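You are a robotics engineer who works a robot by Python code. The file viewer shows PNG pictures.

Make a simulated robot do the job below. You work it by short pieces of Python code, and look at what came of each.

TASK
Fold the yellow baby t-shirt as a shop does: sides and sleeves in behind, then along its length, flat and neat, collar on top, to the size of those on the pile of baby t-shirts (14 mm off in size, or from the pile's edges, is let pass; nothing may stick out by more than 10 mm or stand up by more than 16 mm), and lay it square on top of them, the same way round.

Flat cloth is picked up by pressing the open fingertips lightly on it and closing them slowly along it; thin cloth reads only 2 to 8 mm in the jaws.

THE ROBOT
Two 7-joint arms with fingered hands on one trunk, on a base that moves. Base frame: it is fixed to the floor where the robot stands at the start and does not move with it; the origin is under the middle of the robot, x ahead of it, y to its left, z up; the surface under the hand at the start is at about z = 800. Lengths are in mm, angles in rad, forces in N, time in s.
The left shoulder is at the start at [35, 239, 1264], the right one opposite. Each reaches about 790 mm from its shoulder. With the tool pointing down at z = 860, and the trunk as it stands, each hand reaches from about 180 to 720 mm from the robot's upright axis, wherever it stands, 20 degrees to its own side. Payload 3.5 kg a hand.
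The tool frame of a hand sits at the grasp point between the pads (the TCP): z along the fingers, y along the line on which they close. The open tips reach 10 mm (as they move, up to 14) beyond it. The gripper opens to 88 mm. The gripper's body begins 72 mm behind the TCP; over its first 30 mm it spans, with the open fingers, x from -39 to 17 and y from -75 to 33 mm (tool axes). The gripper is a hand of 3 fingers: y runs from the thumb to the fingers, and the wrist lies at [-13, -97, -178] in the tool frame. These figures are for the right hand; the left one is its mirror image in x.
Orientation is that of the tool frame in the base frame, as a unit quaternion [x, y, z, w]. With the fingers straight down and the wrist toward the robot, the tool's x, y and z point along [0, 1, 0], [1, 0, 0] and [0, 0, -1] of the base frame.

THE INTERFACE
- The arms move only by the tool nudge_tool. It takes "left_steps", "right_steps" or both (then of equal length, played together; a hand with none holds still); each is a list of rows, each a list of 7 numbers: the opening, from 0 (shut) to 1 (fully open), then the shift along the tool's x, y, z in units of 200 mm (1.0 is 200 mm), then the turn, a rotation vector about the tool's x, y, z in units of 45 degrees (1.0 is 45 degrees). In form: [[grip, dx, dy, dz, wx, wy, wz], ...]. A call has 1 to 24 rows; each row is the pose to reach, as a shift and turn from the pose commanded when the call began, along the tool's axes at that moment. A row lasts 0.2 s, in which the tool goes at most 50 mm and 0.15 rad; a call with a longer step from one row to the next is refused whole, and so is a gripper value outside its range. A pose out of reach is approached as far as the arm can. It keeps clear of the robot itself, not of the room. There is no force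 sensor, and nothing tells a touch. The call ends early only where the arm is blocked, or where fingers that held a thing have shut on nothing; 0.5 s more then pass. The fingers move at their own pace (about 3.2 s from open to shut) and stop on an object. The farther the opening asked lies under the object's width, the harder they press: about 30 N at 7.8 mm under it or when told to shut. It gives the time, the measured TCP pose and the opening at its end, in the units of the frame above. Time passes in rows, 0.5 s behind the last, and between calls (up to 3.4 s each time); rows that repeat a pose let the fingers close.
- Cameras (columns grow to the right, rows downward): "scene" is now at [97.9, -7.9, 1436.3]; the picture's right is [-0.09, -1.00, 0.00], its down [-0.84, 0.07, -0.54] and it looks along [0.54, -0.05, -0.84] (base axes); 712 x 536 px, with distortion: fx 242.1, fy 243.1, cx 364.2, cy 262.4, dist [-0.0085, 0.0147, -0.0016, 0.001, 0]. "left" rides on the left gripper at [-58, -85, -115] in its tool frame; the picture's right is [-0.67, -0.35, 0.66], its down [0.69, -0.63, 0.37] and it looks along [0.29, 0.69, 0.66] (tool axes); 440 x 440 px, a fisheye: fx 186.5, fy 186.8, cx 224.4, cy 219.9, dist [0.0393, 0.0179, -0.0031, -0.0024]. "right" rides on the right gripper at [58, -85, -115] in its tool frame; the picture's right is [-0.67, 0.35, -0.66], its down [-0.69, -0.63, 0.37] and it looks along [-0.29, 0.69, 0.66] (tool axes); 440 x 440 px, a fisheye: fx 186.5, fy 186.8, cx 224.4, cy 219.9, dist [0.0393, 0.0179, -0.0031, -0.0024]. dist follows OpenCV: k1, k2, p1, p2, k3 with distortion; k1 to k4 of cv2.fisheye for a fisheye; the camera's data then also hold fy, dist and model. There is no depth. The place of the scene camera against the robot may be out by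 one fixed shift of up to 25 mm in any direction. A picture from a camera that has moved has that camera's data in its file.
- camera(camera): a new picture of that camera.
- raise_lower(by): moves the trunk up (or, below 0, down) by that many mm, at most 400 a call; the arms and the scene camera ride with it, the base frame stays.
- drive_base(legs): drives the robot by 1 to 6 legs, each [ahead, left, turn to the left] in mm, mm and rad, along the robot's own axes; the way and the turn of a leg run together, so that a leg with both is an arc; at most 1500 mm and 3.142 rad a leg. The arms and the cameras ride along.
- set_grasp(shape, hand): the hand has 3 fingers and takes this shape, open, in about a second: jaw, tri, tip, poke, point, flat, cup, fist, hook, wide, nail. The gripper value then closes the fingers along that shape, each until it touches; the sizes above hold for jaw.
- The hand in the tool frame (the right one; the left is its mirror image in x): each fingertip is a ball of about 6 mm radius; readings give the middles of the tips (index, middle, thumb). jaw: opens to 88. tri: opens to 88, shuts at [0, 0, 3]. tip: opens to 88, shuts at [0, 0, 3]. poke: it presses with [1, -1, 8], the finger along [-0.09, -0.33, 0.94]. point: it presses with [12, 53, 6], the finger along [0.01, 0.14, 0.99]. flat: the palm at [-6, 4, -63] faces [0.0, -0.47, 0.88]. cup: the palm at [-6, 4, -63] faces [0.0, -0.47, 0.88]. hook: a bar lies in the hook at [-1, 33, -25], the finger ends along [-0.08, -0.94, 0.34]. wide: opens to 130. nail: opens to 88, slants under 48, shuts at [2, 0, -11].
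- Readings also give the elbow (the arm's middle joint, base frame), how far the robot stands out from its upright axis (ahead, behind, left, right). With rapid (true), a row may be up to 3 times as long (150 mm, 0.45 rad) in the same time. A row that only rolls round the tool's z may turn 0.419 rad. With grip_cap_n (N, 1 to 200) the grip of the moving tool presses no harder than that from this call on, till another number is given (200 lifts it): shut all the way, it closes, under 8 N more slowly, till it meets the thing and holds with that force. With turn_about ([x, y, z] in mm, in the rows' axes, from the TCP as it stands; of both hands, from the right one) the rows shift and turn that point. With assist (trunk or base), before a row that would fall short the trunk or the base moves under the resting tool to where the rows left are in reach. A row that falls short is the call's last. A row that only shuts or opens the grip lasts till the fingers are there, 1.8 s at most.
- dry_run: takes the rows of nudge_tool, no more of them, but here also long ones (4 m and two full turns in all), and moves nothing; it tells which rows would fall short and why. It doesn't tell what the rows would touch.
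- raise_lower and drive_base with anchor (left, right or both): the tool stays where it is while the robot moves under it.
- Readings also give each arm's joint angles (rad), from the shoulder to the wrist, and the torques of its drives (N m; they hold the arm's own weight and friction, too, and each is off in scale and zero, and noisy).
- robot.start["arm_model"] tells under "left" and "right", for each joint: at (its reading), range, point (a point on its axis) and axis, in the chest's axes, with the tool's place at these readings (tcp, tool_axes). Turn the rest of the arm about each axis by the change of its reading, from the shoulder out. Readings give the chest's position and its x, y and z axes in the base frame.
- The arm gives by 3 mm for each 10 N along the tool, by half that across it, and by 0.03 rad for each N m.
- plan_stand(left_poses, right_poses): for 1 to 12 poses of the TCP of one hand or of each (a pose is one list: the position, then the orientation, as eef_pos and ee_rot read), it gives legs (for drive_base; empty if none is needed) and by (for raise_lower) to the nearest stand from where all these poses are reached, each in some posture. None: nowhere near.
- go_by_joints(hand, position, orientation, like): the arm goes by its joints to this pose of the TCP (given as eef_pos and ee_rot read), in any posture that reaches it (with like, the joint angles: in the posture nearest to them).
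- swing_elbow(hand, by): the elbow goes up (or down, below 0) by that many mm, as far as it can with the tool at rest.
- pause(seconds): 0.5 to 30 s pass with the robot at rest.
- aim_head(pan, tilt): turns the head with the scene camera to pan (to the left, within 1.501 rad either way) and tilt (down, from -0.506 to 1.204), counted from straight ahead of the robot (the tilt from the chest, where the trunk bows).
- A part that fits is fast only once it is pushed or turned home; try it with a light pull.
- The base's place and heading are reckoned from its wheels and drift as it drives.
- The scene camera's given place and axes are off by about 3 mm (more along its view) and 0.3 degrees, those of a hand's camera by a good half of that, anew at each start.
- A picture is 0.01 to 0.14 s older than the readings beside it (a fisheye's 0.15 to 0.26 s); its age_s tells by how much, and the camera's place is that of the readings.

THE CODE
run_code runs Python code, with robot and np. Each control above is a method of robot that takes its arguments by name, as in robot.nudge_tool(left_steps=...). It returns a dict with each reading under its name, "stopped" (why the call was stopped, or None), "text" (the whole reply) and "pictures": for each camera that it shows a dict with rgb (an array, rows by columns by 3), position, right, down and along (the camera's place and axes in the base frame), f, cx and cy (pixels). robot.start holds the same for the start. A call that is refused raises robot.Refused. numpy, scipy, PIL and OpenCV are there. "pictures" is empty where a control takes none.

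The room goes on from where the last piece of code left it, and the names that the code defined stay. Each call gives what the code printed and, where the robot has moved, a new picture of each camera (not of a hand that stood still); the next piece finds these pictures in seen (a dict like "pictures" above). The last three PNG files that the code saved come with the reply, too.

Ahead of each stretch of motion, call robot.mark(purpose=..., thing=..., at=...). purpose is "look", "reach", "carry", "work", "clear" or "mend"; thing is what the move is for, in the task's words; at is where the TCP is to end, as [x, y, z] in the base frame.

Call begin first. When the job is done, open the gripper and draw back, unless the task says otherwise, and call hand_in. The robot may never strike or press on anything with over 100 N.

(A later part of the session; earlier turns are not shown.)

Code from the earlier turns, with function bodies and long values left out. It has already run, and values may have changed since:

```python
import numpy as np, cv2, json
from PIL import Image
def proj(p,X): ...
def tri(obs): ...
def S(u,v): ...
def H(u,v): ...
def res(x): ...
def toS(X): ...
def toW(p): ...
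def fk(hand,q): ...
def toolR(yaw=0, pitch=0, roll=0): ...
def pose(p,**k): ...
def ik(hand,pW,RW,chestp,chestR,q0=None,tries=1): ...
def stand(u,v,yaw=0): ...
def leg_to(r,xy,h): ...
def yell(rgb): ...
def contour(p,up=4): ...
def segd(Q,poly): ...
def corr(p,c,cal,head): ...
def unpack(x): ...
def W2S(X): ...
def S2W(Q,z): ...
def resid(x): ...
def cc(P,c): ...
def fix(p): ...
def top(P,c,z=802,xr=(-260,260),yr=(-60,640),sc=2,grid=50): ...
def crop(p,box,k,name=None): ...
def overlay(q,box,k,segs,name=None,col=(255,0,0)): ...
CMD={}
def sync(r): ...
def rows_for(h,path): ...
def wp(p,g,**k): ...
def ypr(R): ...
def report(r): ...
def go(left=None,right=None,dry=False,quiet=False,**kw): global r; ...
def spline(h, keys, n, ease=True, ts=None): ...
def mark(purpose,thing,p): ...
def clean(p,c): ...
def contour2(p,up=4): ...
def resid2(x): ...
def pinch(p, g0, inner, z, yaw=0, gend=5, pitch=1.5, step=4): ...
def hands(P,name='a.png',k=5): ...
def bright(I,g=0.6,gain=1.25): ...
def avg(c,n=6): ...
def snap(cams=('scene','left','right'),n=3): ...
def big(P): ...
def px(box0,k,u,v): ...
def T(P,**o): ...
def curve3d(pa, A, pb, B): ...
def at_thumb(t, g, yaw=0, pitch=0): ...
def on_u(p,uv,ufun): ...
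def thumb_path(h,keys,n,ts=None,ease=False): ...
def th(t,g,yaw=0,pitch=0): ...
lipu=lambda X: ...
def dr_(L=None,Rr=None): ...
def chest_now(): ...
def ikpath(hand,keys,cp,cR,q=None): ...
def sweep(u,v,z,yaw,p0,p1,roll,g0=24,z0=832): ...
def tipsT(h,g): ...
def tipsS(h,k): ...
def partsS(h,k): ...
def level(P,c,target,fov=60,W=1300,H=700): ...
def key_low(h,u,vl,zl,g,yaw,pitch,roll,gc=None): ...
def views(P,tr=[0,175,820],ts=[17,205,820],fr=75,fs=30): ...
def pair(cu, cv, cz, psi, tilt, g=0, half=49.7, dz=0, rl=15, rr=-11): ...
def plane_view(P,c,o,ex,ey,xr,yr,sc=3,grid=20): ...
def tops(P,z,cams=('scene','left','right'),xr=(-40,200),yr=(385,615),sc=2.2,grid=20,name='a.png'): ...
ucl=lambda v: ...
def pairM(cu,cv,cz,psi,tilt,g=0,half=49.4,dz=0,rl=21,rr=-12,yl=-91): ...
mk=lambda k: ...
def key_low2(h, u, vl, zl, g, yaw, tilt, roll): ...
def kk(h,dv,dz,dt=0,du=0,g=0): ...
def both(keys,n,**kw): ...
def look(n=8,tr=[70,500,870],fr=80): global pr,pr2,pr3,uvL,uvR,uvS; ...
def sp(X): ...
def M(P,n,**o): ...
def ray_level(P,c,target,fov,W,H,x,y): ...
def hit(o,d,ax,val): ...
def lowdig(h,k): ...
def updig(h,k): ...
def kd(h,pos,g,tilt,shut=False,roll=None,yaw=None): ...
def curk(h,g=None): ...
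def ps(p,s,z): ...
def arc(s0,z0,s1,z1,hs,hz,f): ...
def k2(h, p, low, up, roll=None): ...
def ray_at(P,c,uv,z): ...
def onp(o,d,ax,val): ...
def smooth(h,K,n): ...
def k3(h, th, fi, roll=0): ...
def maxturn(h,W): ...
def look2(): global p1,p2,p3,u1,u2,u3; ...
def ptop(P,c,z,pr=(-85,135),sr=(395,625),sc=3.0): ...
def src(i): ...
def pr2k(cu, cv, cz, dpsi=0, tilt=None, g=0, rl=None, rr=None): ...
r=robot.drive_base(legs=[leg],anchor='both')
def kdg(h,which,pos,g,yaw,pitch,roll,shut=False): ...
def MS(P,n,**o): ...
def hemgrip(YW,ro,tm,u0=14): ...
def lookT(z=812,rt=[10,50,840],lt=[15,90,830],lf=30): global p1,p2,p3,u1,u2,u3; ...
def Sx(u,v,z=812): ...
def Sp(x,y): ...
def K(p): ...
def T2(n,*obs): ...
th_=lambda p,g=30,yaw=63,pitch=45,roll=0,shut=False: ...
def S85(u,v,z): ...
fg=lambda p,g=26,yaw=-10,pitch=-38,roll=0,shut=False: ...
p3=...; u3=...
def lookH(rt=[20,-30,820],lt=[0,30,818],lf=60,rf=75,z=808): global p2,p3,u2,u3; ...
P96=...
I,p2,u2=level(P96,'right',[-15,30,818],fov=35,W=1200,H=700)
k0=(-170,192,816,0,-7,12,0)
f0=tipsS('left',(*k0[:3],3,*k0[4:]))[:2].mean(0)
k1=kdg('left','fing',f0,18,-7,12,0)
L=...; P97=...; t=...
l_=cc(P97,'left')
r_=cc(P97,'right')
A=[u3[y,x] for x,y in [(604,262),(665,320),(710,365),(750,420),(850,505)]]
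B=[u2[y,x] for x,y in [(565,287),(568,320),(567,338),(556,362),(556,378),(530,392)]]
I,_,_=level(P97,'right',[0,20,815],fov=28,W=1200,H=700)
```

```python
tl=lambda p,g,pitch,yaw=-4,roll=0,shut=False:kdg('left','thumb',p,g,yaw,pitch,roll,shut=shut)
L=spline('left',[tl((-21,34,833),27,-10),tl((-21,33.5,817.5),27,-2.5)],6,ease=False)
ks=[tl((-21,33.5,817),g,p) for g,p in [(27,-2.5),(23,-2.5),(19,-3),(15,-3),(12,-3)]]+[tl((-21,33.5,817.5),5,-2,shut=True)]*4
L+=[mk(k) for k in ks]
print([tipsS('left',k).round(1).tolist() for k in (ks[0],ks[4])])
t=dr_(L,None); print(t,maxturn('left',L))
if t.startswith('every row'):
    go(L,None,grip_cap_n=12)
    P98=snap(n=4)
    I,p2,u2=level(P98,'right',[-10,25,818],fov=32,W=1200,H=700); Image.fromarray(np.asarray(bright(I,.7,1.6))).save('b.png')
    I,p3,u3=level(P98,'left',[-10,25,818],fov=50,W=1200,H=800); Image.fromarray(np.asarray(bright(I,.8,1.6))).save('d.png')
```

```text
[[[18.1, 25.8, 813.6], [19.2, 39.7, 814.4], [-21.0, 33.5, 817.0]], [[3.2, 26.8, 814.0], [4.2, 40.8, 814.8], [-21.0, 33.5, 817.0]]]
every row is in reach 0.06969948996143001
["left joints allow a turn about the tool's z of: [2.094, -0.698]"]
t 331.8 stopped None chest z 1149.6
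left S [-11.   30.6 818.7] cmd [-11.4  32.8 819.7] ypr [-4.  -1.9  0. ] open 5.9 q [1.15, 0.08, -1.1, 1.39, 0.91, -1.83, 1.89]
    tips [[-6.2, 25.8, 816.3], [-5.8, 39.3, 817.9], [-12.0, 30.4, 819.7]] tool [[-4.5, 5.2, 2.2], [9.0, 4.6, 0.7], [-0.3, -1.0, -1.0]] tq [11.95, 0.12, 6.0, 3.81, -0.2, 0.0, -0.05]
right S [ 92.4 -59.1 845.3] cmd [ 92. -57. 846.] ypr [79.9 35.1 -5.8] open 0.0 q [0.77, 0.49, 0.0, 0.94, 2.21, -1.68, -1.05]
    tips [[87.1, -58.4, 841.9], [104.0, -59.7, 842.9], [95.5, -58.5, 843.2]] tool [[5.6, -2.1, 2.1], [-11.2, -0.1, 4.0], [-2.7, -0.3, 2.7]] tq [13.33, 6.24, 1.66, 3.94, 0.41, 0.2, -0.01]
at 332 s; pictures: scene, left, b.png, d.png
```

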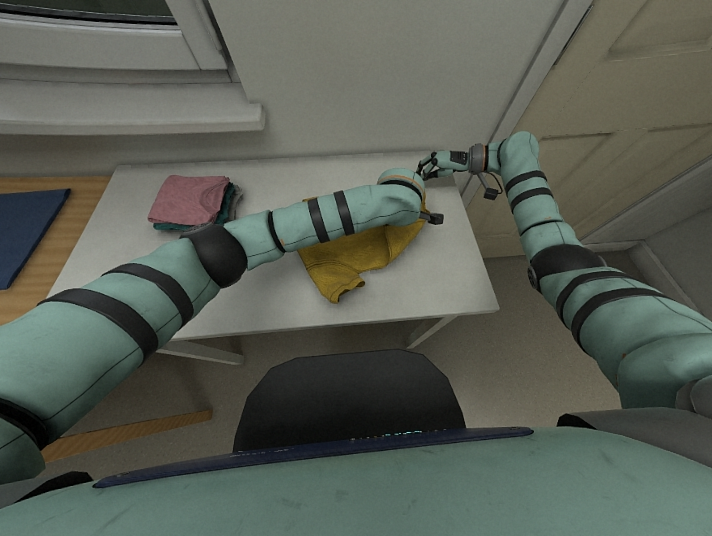

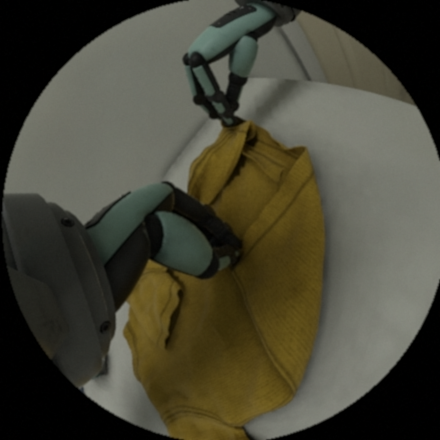

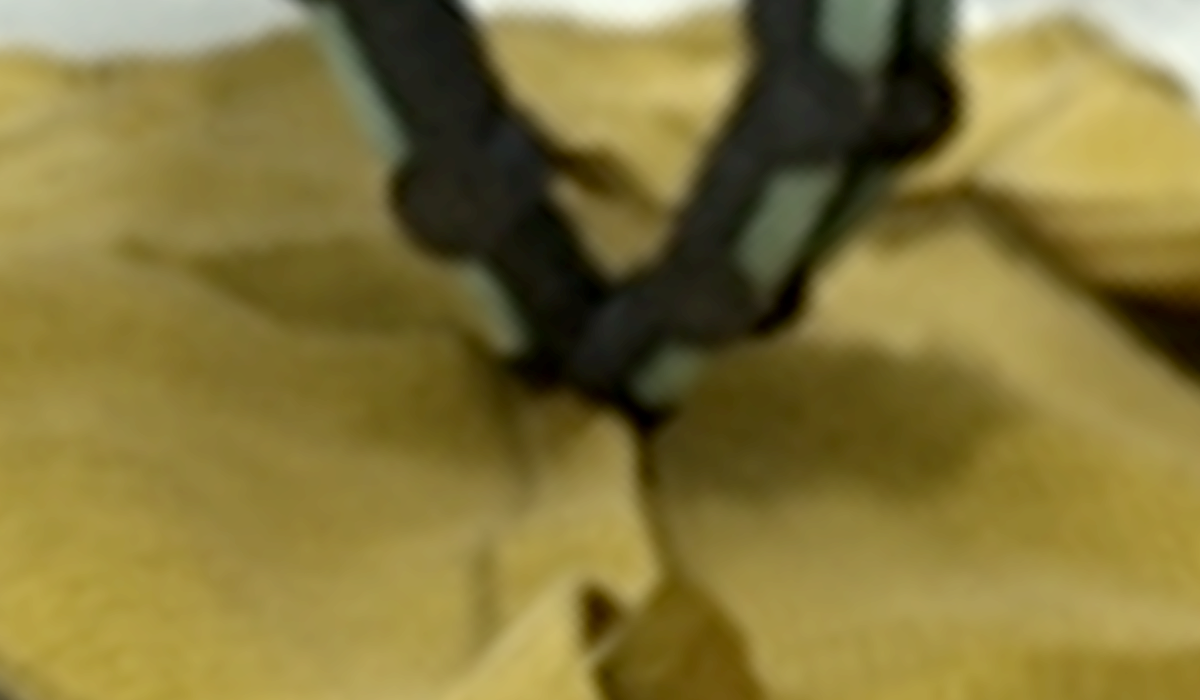

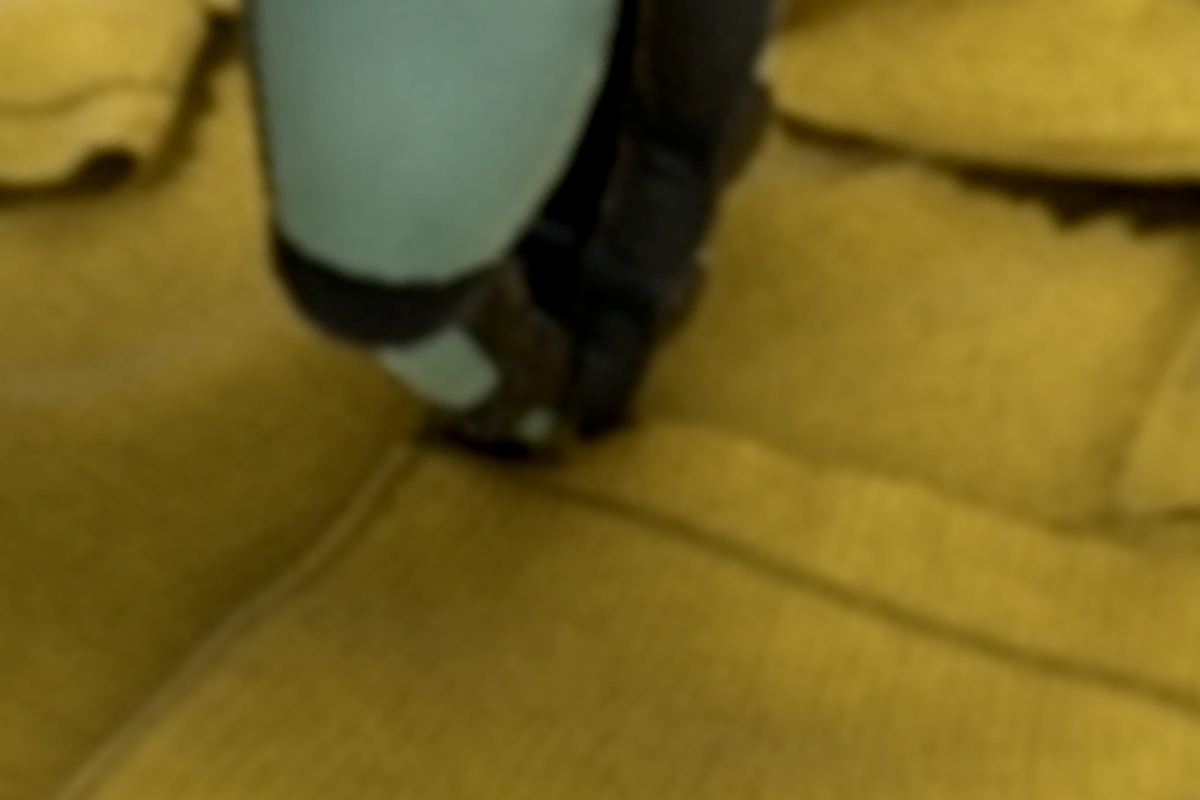

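```python
L=spline('left',[(-14,32.8,831,0,-4,-2,0)],3,ease=False)
go(L,None)
P99=snap(n=4)
I,p2,u2=level(P99,'right',[-10,25,818],fov=32,W=1200,H=700); Image.fromarray(np.asarray(bright(I,.7,1.6))).save('b.png')
I,p3,u3=level(P99,'left',[-10,25,818],fov=50,W=1200,H=800); Image.fromarray(np.asarray(bright(I,.8,1.6))).save('d.png')
```

```text
["left joints allow a turn about the tool's z of: [2.094, -0.698]"]
t 332.9 stopped None chest z 1149.6
left S [-13.5  30.4 830.2] cmd [-14.   32.8 831. ] ypr [-4.  -1.9  0. ] open 5.3 q [1.15, 0.08, -1.08, 1.42, 0.94, -1.88, 1.9]
    tips [[-8.7, 25.6, 827.8], [-9.1, 39.4, 828.5], [-14.5, 30.2, 831.2]] tool [[-4.5, 5.2, 2.2], [9.3, 3.9, 1.6], [-0.3, -1.0, -1.0]] tq [11.92, 0.47, 6.03, 3.7, -0.21, 0.04, -0.05]
right S [ 92.4 -59.1 845.3] cmd [ 92. -57. 846.] ypr [79.9 35.1 -5.8] open 0.0 q [0.77, 0.49, 0.0, 0.94, 2.21, -1.68, -1.05]
    tips [[87.1, -58.3, 841.9], [104.1, -59.6, 842.9], [95.5, -58.5, 843.2]] tool [[5.6, -2.1, 2.1], [-11.2, -0.1, 4.0], [-2.7, -0.3, 2.7]] tq [13.37, 6.39, 1.52, 3.84, 0.42, 0.2, 0.02]
at 333 s; pictures: scene, left, b.png, d.png
```

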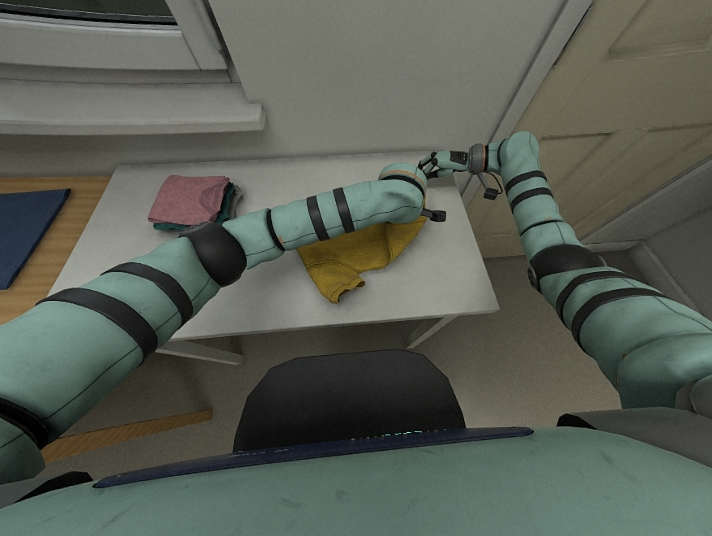

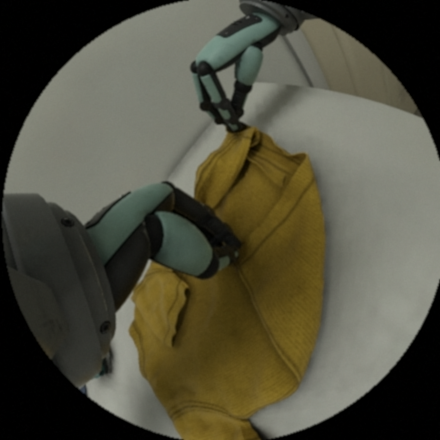

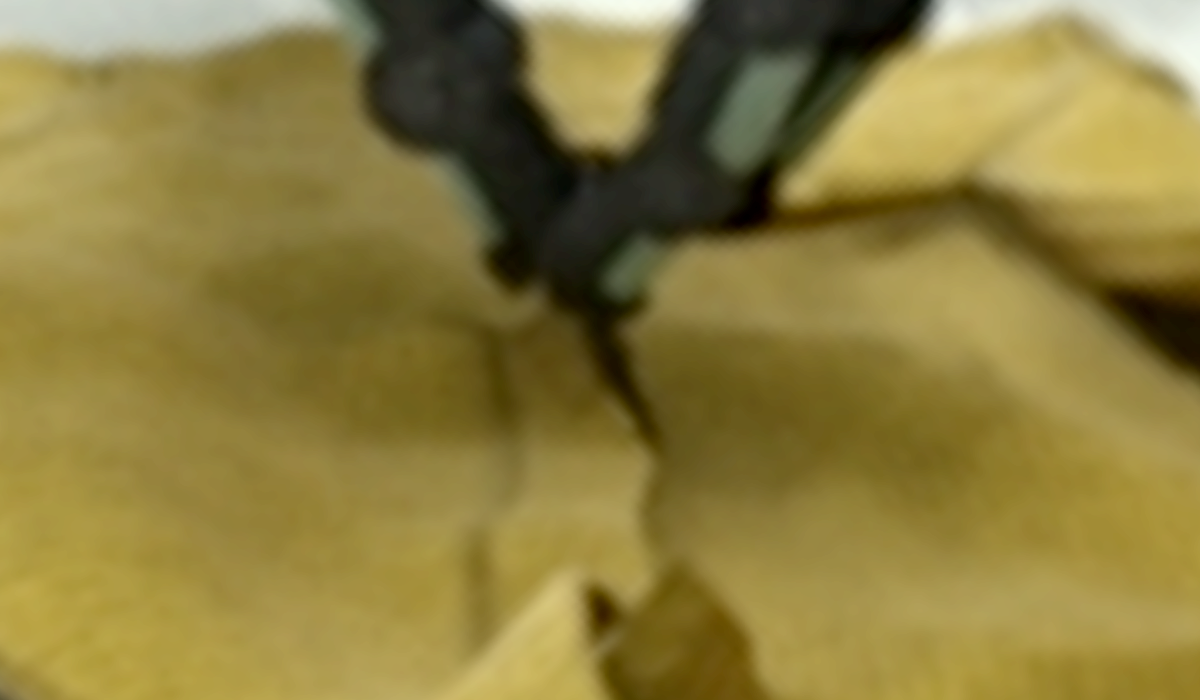

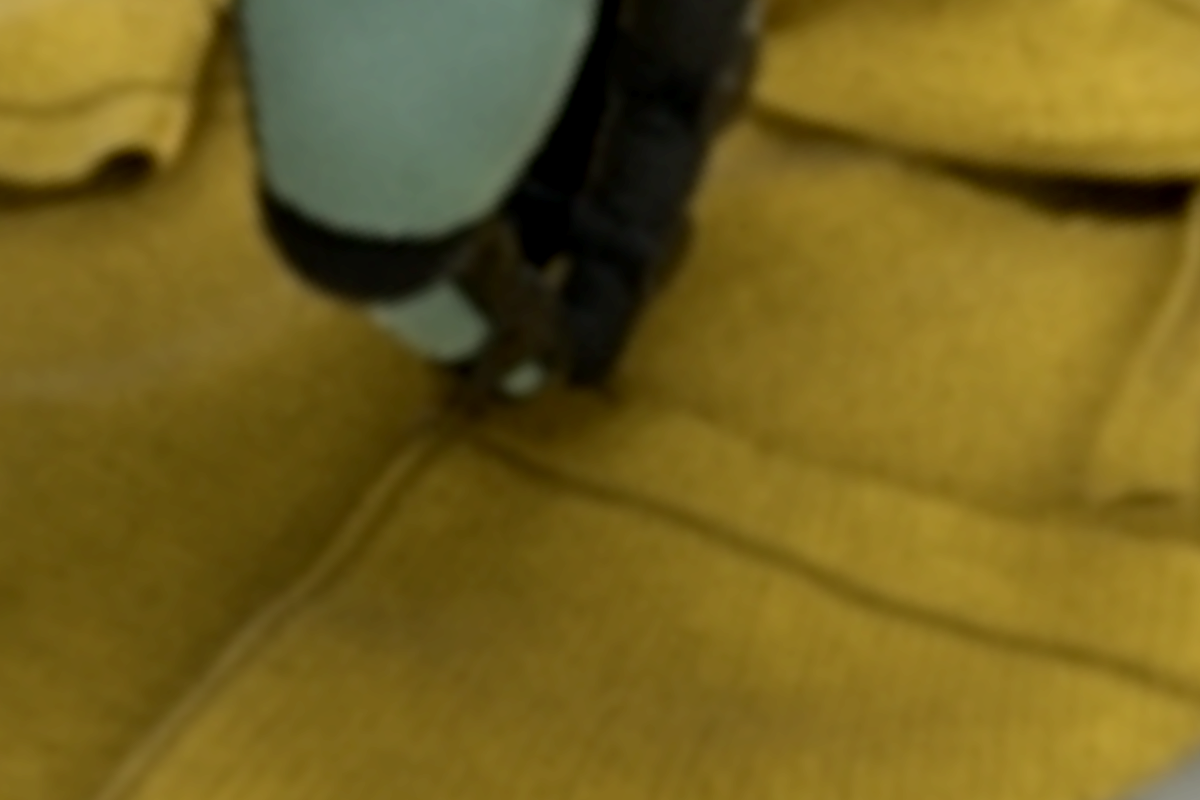

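```python
L=spline('left',[(-32,16,853,0,-3,-1,-3),(-64,-16,866,0,0,1,-8)],8)
Rr=spline('right',[(97,-62,842,0,80,34,-7)],8)
t=dr_(L,Rr); print(t)
if t.startswith('every row'):
    go(L,Rr)
    P100=lookH(rt=[-10,-30,828],lt=[-20,-30,828],lf=100)
```

```text
every row is in reach
["left joints allow a turn about the tool's z of: [2.443, -0.698]", "right joints allow a turn about the tool's z of: [2.618, -0.524]", 'stopped in row 3 (left hand): the held thing left the tool; the commanded pose is now the measured one']
t 333.7 stopped stopped in row 3 (left hand): the held thing left the tool; the commanded pose is now the measured one chest z 1148.9
left S [-26.7  17.9 848.3] cmd [-64. -16. 866.] ypr [-3.3 -1.3 -2.1] open 0.0 q [1.16, 0.06, -1.07, 1.48, 0.97, -1.95, 1.98]
    tips [[-25.6, 12.8, 845.6], [-25.2, 26.9, 843.2], [-32.9, 18.7, 844.5]] tool [[-4.9, 1.4, 2.8], [9.3, 1.1, 4.7], [0.6, -6.2, 3.9]] tq [11.23, 0.61, 6.36, 4.29, -0.17, -0.03, -0.05]
right S [ 93.3 -61.2 844.1] cmd [ 97. -62. 842.] ypr [80.2 34.7 -6.2] open 0.0 q [0.77, 0.49, 0.0, 0.94, 2.2, -1.68, -1.06]
    tips [[88.0, -60.5, 840.7], [105.0, -61.7, 841.8], [96.4, -60.6, 842.0]] tool [[5.6, -2.1, 2.1], [-11.2, -0.1, 4.0], [-2.7, -0.3, 2.7]] tq [13.89, 6.21, 1.7, 4.07, 0.42, 0.24, 0.02]
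at 334 s; pictures: scene, left, a.png, b.png, d.png
```

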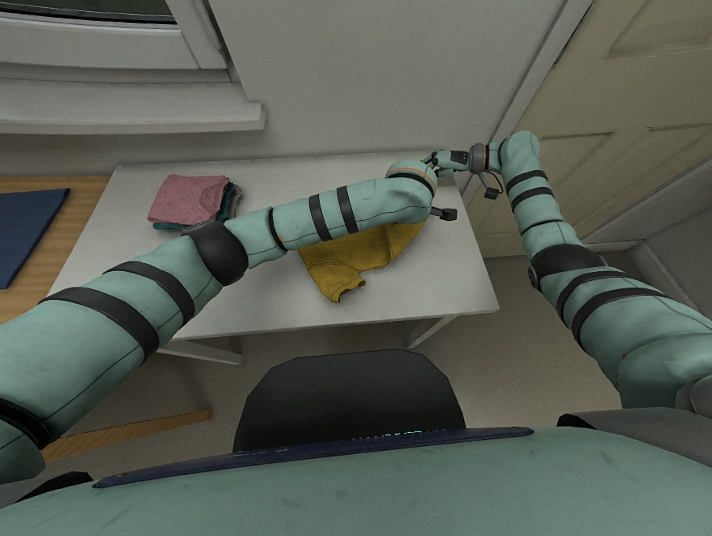

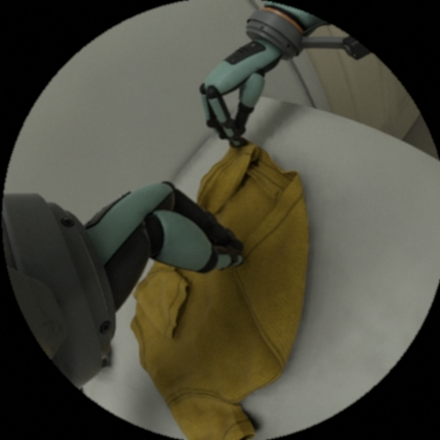

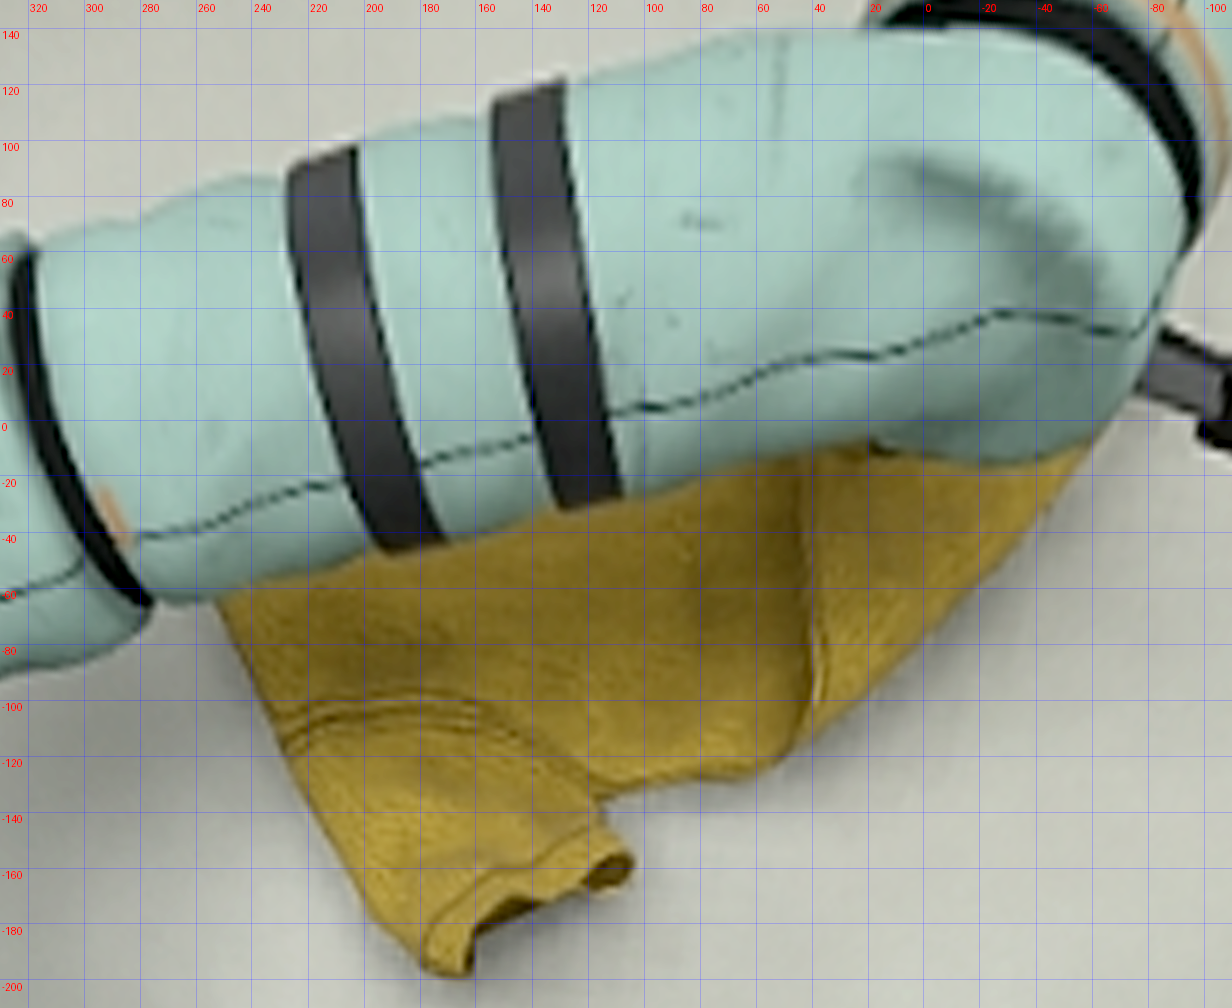

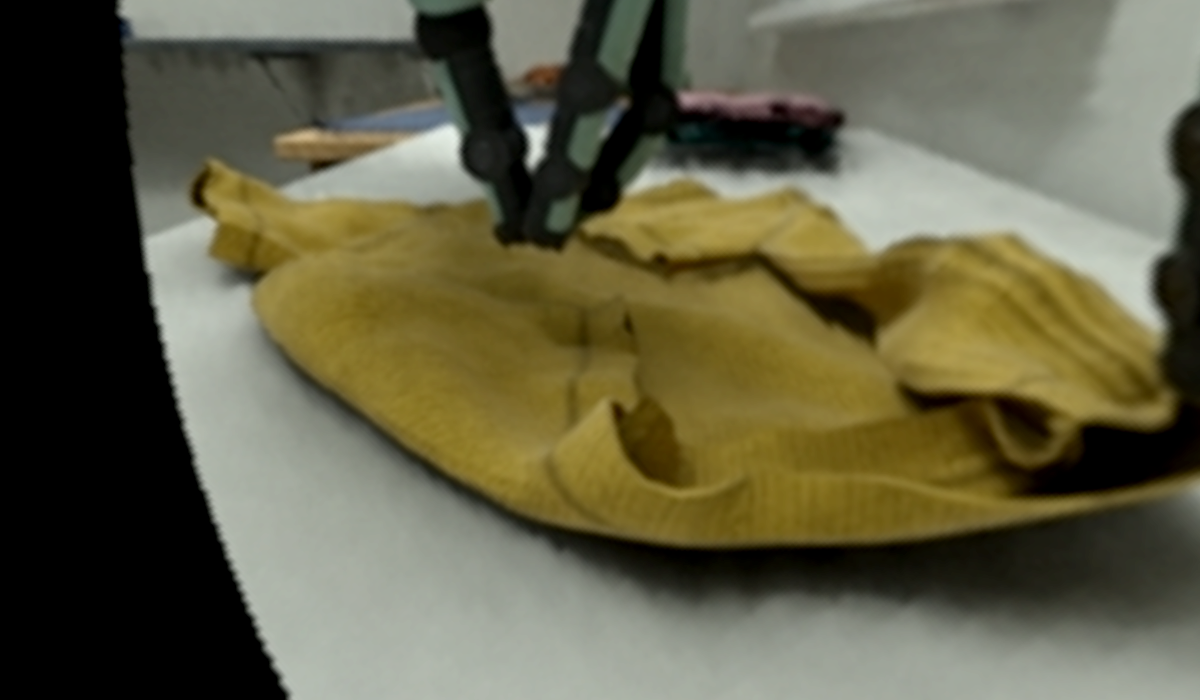

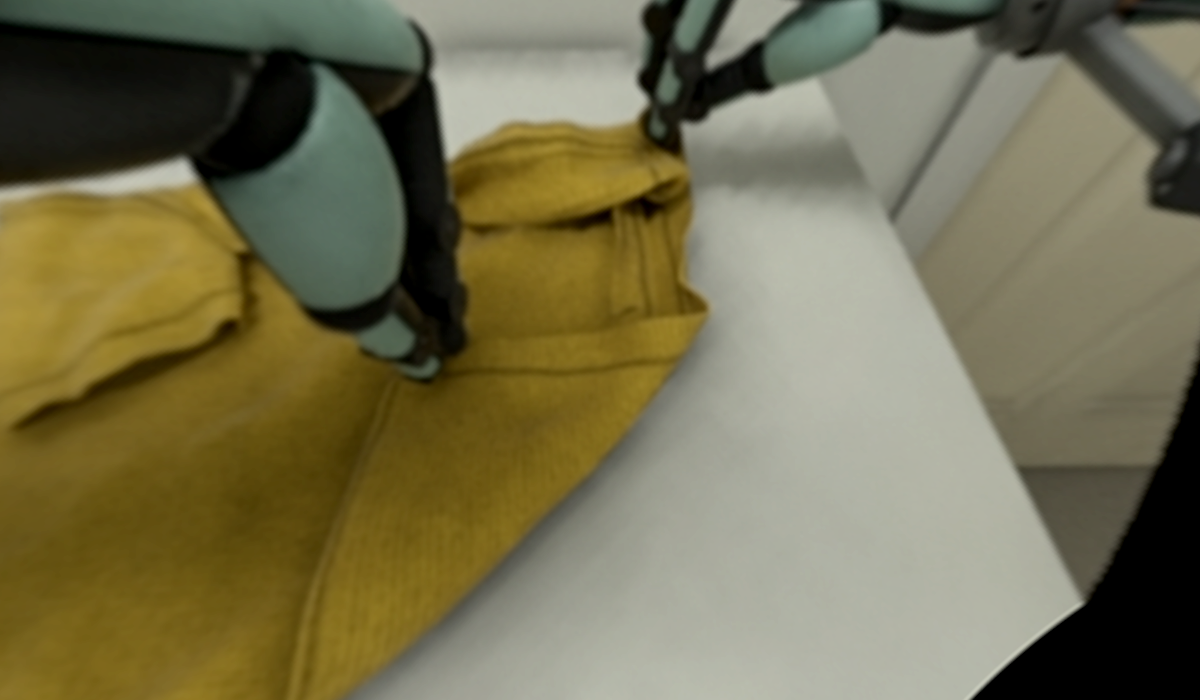

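```python
sync(r); CMD['left'][2]=0; CMD['right'][2]=0
print(np.round(curk('left'),1),np.round(curk('right'),1))
P100=snap(n=8)
I,p2,u2=level(P100,'right',[-10,20,815],fov=26,W=1200,H=700); Image.fromarray(np.asarray(bright(I,.7,1.6))).save('b.png')
I,p3,u3=level(P100,'left',[-15,10,815],fov=45,W=1200,H=800); Image.fromarray(np.asarray(bright(I,.8,1.7))).save('d.png')
for X in [(-10,38,817),(-10,20,815),(-10,0,812),(5,30,808)]: print(X,np.round(p2(X)),np.round(p3(X)))
```

```text
[-26.7  17.9 848.3   0.   -3.3  -1.3  -2.1] [ 93.3 -61.2 844.1   0.   80.2  34.7  -6.2]
(-10, 38, 817) [610. 261.] [416. 301.]
(-10, 20, 815) [600. 350.] [542. 349.]
(-10, 0, 812) [588. 477.] [686. 407.]
(5, 30, 808) [780. 391.] [519. 280.]
at 337 s; pictures: b.png, d.png
```

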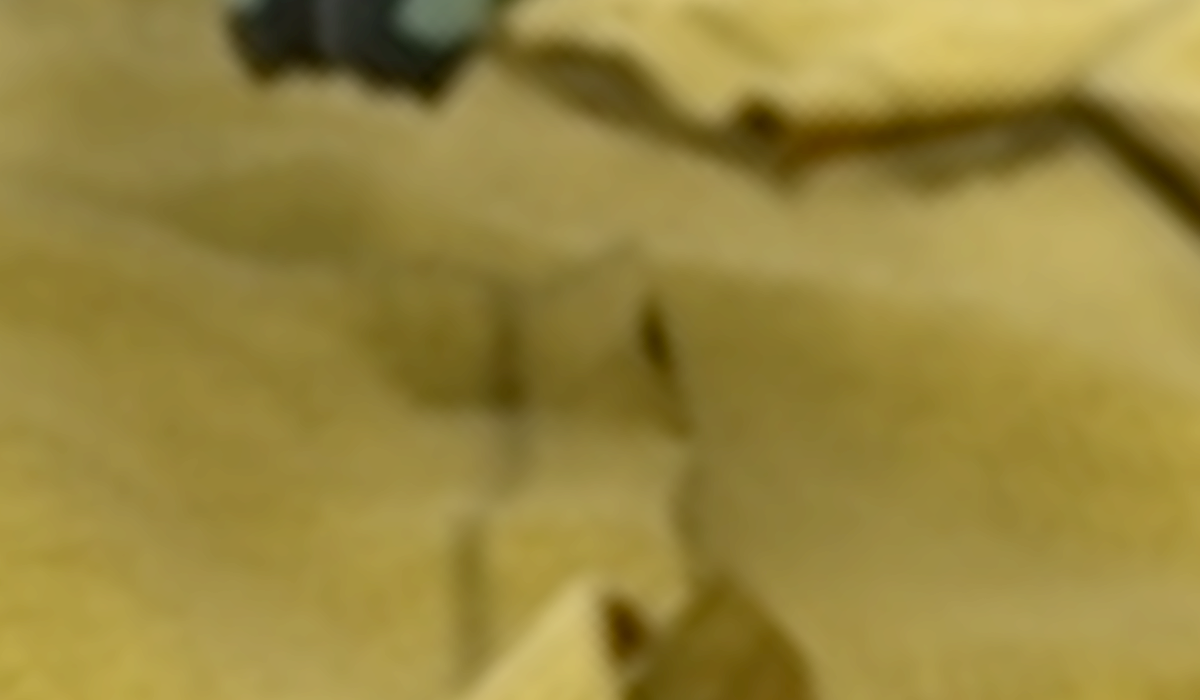

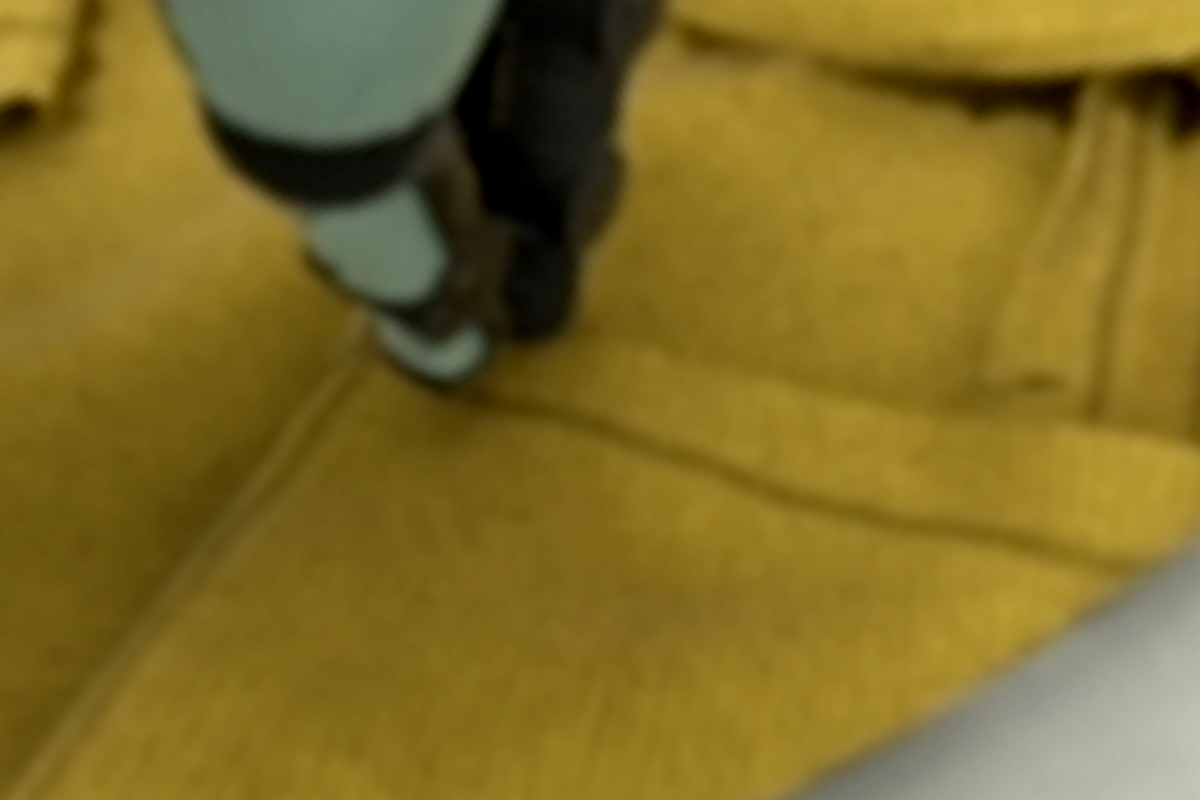

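```python
L=[mk(k) for k in [(-22,22,846,14,-3,-1,-1),(-18,26,842,22,-3,0,0),(-15,28,836,28,-3,0,0),(-14,29,829,32,-3,0,0)]]
L+=[mk(tl((-36,29.5,z),32,0,yaw=-3)) for z in (820,815,812.5,812)]
L+=[mk(tl((-36,29.5,812),g,0,yaw=-3)) for g in (28,24,20,16,12)]
L+=[mk(tl((-35,29.5,812.7),6,-1,yaw=-3,shut=True))]*4
print(tipsS('left',tl((-36,29.5,812),32,0,yaw=-3)).round(1))
t=dr_(L,None); print(t,maxturn('left',L))
if t.startswith('every row'):
    mark("mend","near hem corner of the yellow baby t-shirt",[-25,29,815])
    go(L,None,grip_cap_n=14)
    P101=snap(n=4)
    I,p2,u2=level(P101,'right',[-20,25,818],fov=32,W=1200,H=700); Image.fromarray(np.asarray(bright(I,.7,1.6))).save('b.png')
    I,p3,u3=level(P101,'left',[-20,25,818],fov=50,W=1200,H=800); Image.fromarray(np.asarray(bright(I,.8,1.6))).save('d.png')
```

```text
[[  8.4  22.2 810.3]
 [  9.1  36.1 811.1]
 [-36.   29.5 812. ]]
every row is in reach 0.024682526346531
["left joints allow a turn about the tool's z of: [2.269, -0.698]"]
t 342.8 stopped None chest z 1148.9
left S [-25.   29.5 815. ] cmd [-25.  29. 815.] ypr [-2.9 -1.  -0.2] open 3.6 q [1.12, 0.07, -1.12, 1.44, 0.9, -1.89, 1.96]
    tips [[-20.3, 24.8, 812.4], [-20.0, 37.8, 813.0], [-26.5, 29.0, 815.3]] tool [[-4.4, 5.0, 2.5], [8.6, 4.6, 1.9], [-0.5, -1.4, -0.3]] tq [11.46, -0.06, 5.84, 4.23, -0.21, -0.06, -0.02]
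right S [ 93.3 -61.  844.2] cmd [ 93.3 -61.2 844.1] ypr [80.3 34.7 -6.3] open 0.0 q [0.77, 0.49, 0.0, 0.94, 2.2, -1.68, -1.06]
    tips [[88.0, -60.3, 840.8], [104.9, -61.5, 841.9], [96.4, -60.4, 842.1]] tool [[5.6, -2.1, 2.1], [-11.2, -0.1, 4.0], [-2.7, -0.3, 2.7]] tq [13.43, 6.3, 1.62, 3.85, 0.45, 0.19, 0.01]
at 343 s; pictures: scene, left, b.png, d.png
```

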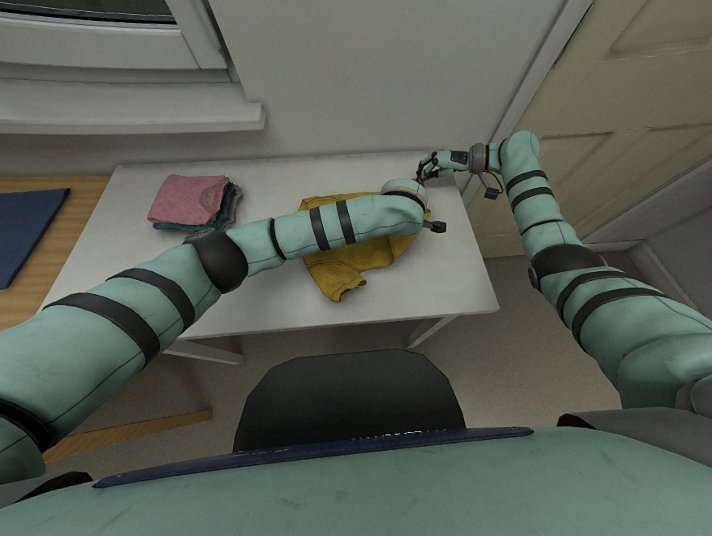

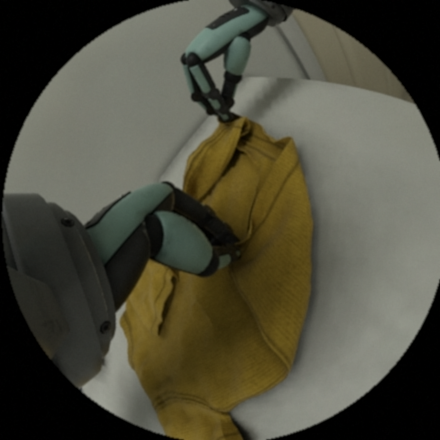

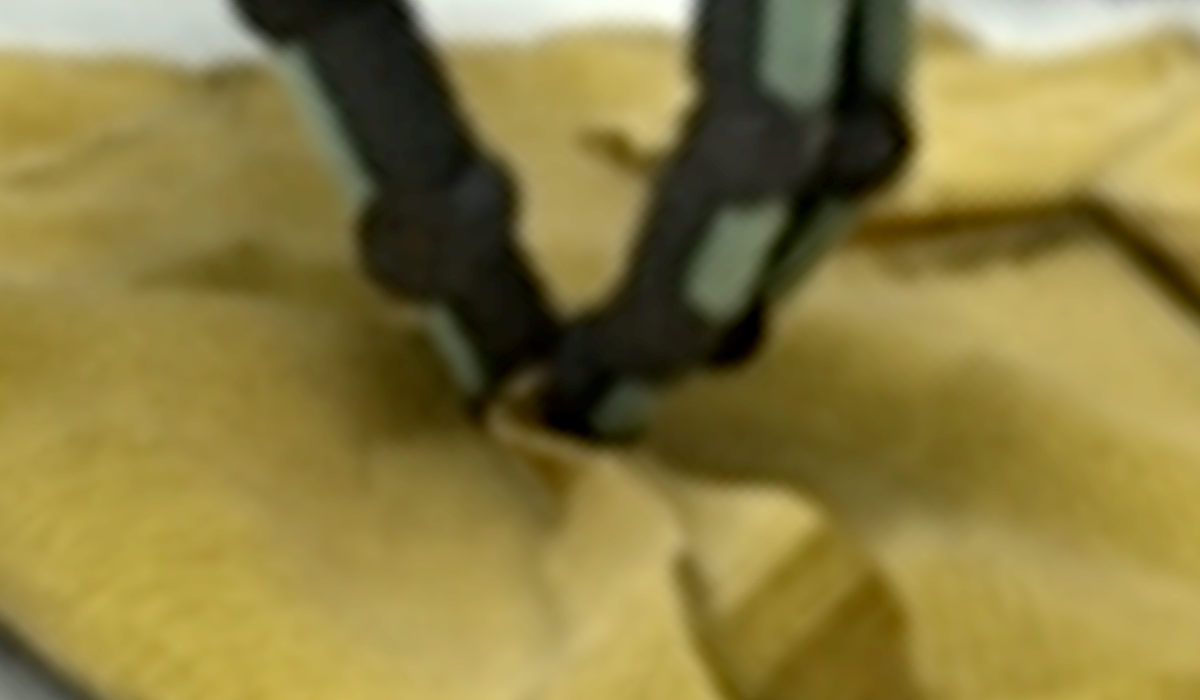

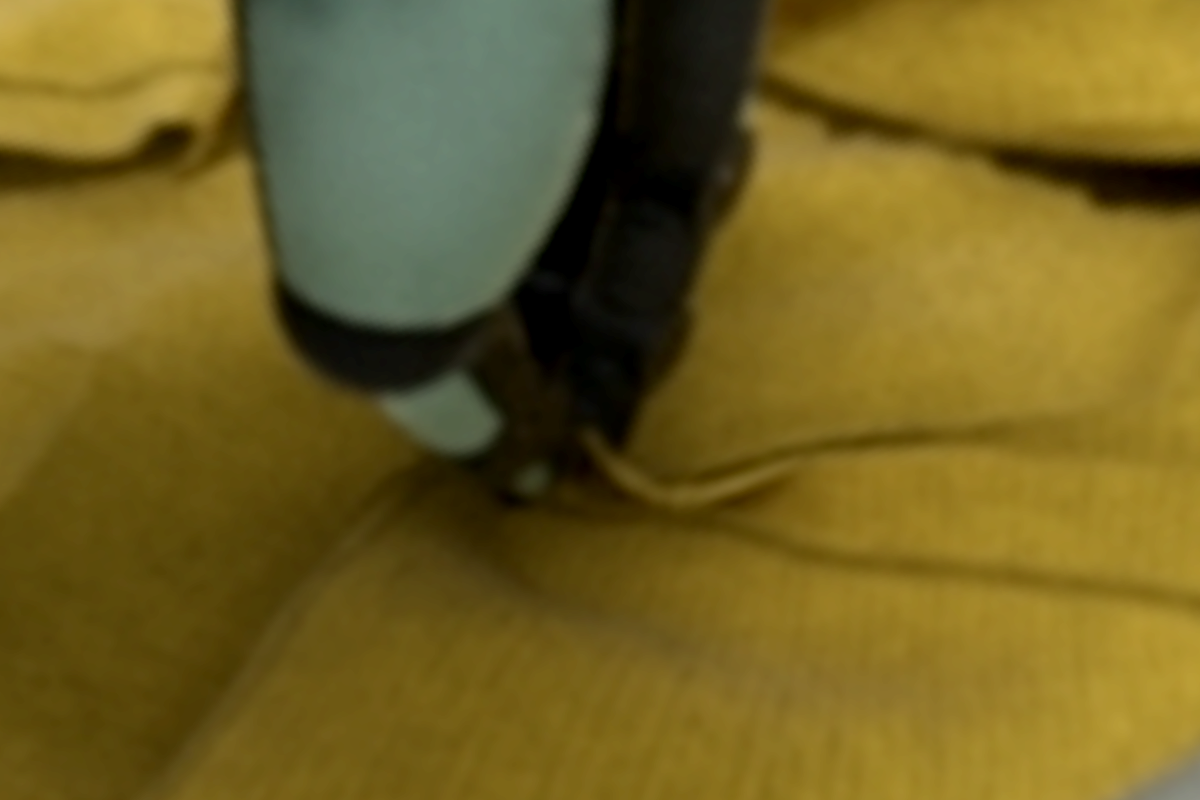

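```python
L=spline('left',[(-28,24,832,0,-3,-1,-1),(-42,8,854,0,-2,0,-4),(-68,-20,866,0,0,1,-8)],10)
Rr=spline('right',[(97,-63,842,0,80,34,-7)],10)
t=dr_(L,Rr); print(t)
if t.startswith('every row'):
    go(L,Rr)
    P102=lookH(rt=[-10,-30,828],lt=[-20,-30,828],lf=100)
```

```text
every row is in reach
["left joints allow a turn about the tool's z of: [2.793, -0.349]", "right joints allow a turn about the tool's z of: [2.793, -0.524]"]
t 346.3 stopped None chest z 1148.2
left S [-68.1 -20.2 866.1] cmd [-68. -20. 866.] ypr [ 0.2  0.9 -8. ] open 0.0 q [1.15, -0.02, -1.1, 1.55, 0.94, -2.06, 2.21]
    tips [[-64.1, -28.0, 864.3], [-65.4, -11.1, 863.7], [-69.8, -21.0, 865.0]] tool [[-7.4, 4.0, 2.9], [9.4, 2.7, 1.1], [-0.6, -1.7, 1.2]] tq [10.15, -0.71, 6.08, 4.17, -0.24, 0.0, -0.06]
right S [ 96.6 -62.6 842.2] cmd [ 97. -63. 842.] ypr [80.1 34.4 -6.9] open 0.0 q [0.78, 0.49, 0.01, 0.93, 2.19, -1.67, -1.07]
    tips [[91.4, -61.9, 838.7], [108.3, -63.2, 840.0], [99.8, -62.0, 840.1]] tool [[5.6, -2.1, 2.1], [-11.2, -0.1, 4.0], [-2.7, -0.3, 2.7]] tq [13.01, 6.55, 1.63, 3.76, 0.42, 0.22, -0.01]
at 346 s; pictures: scene, right, left, a.png, b.png, d.png
```

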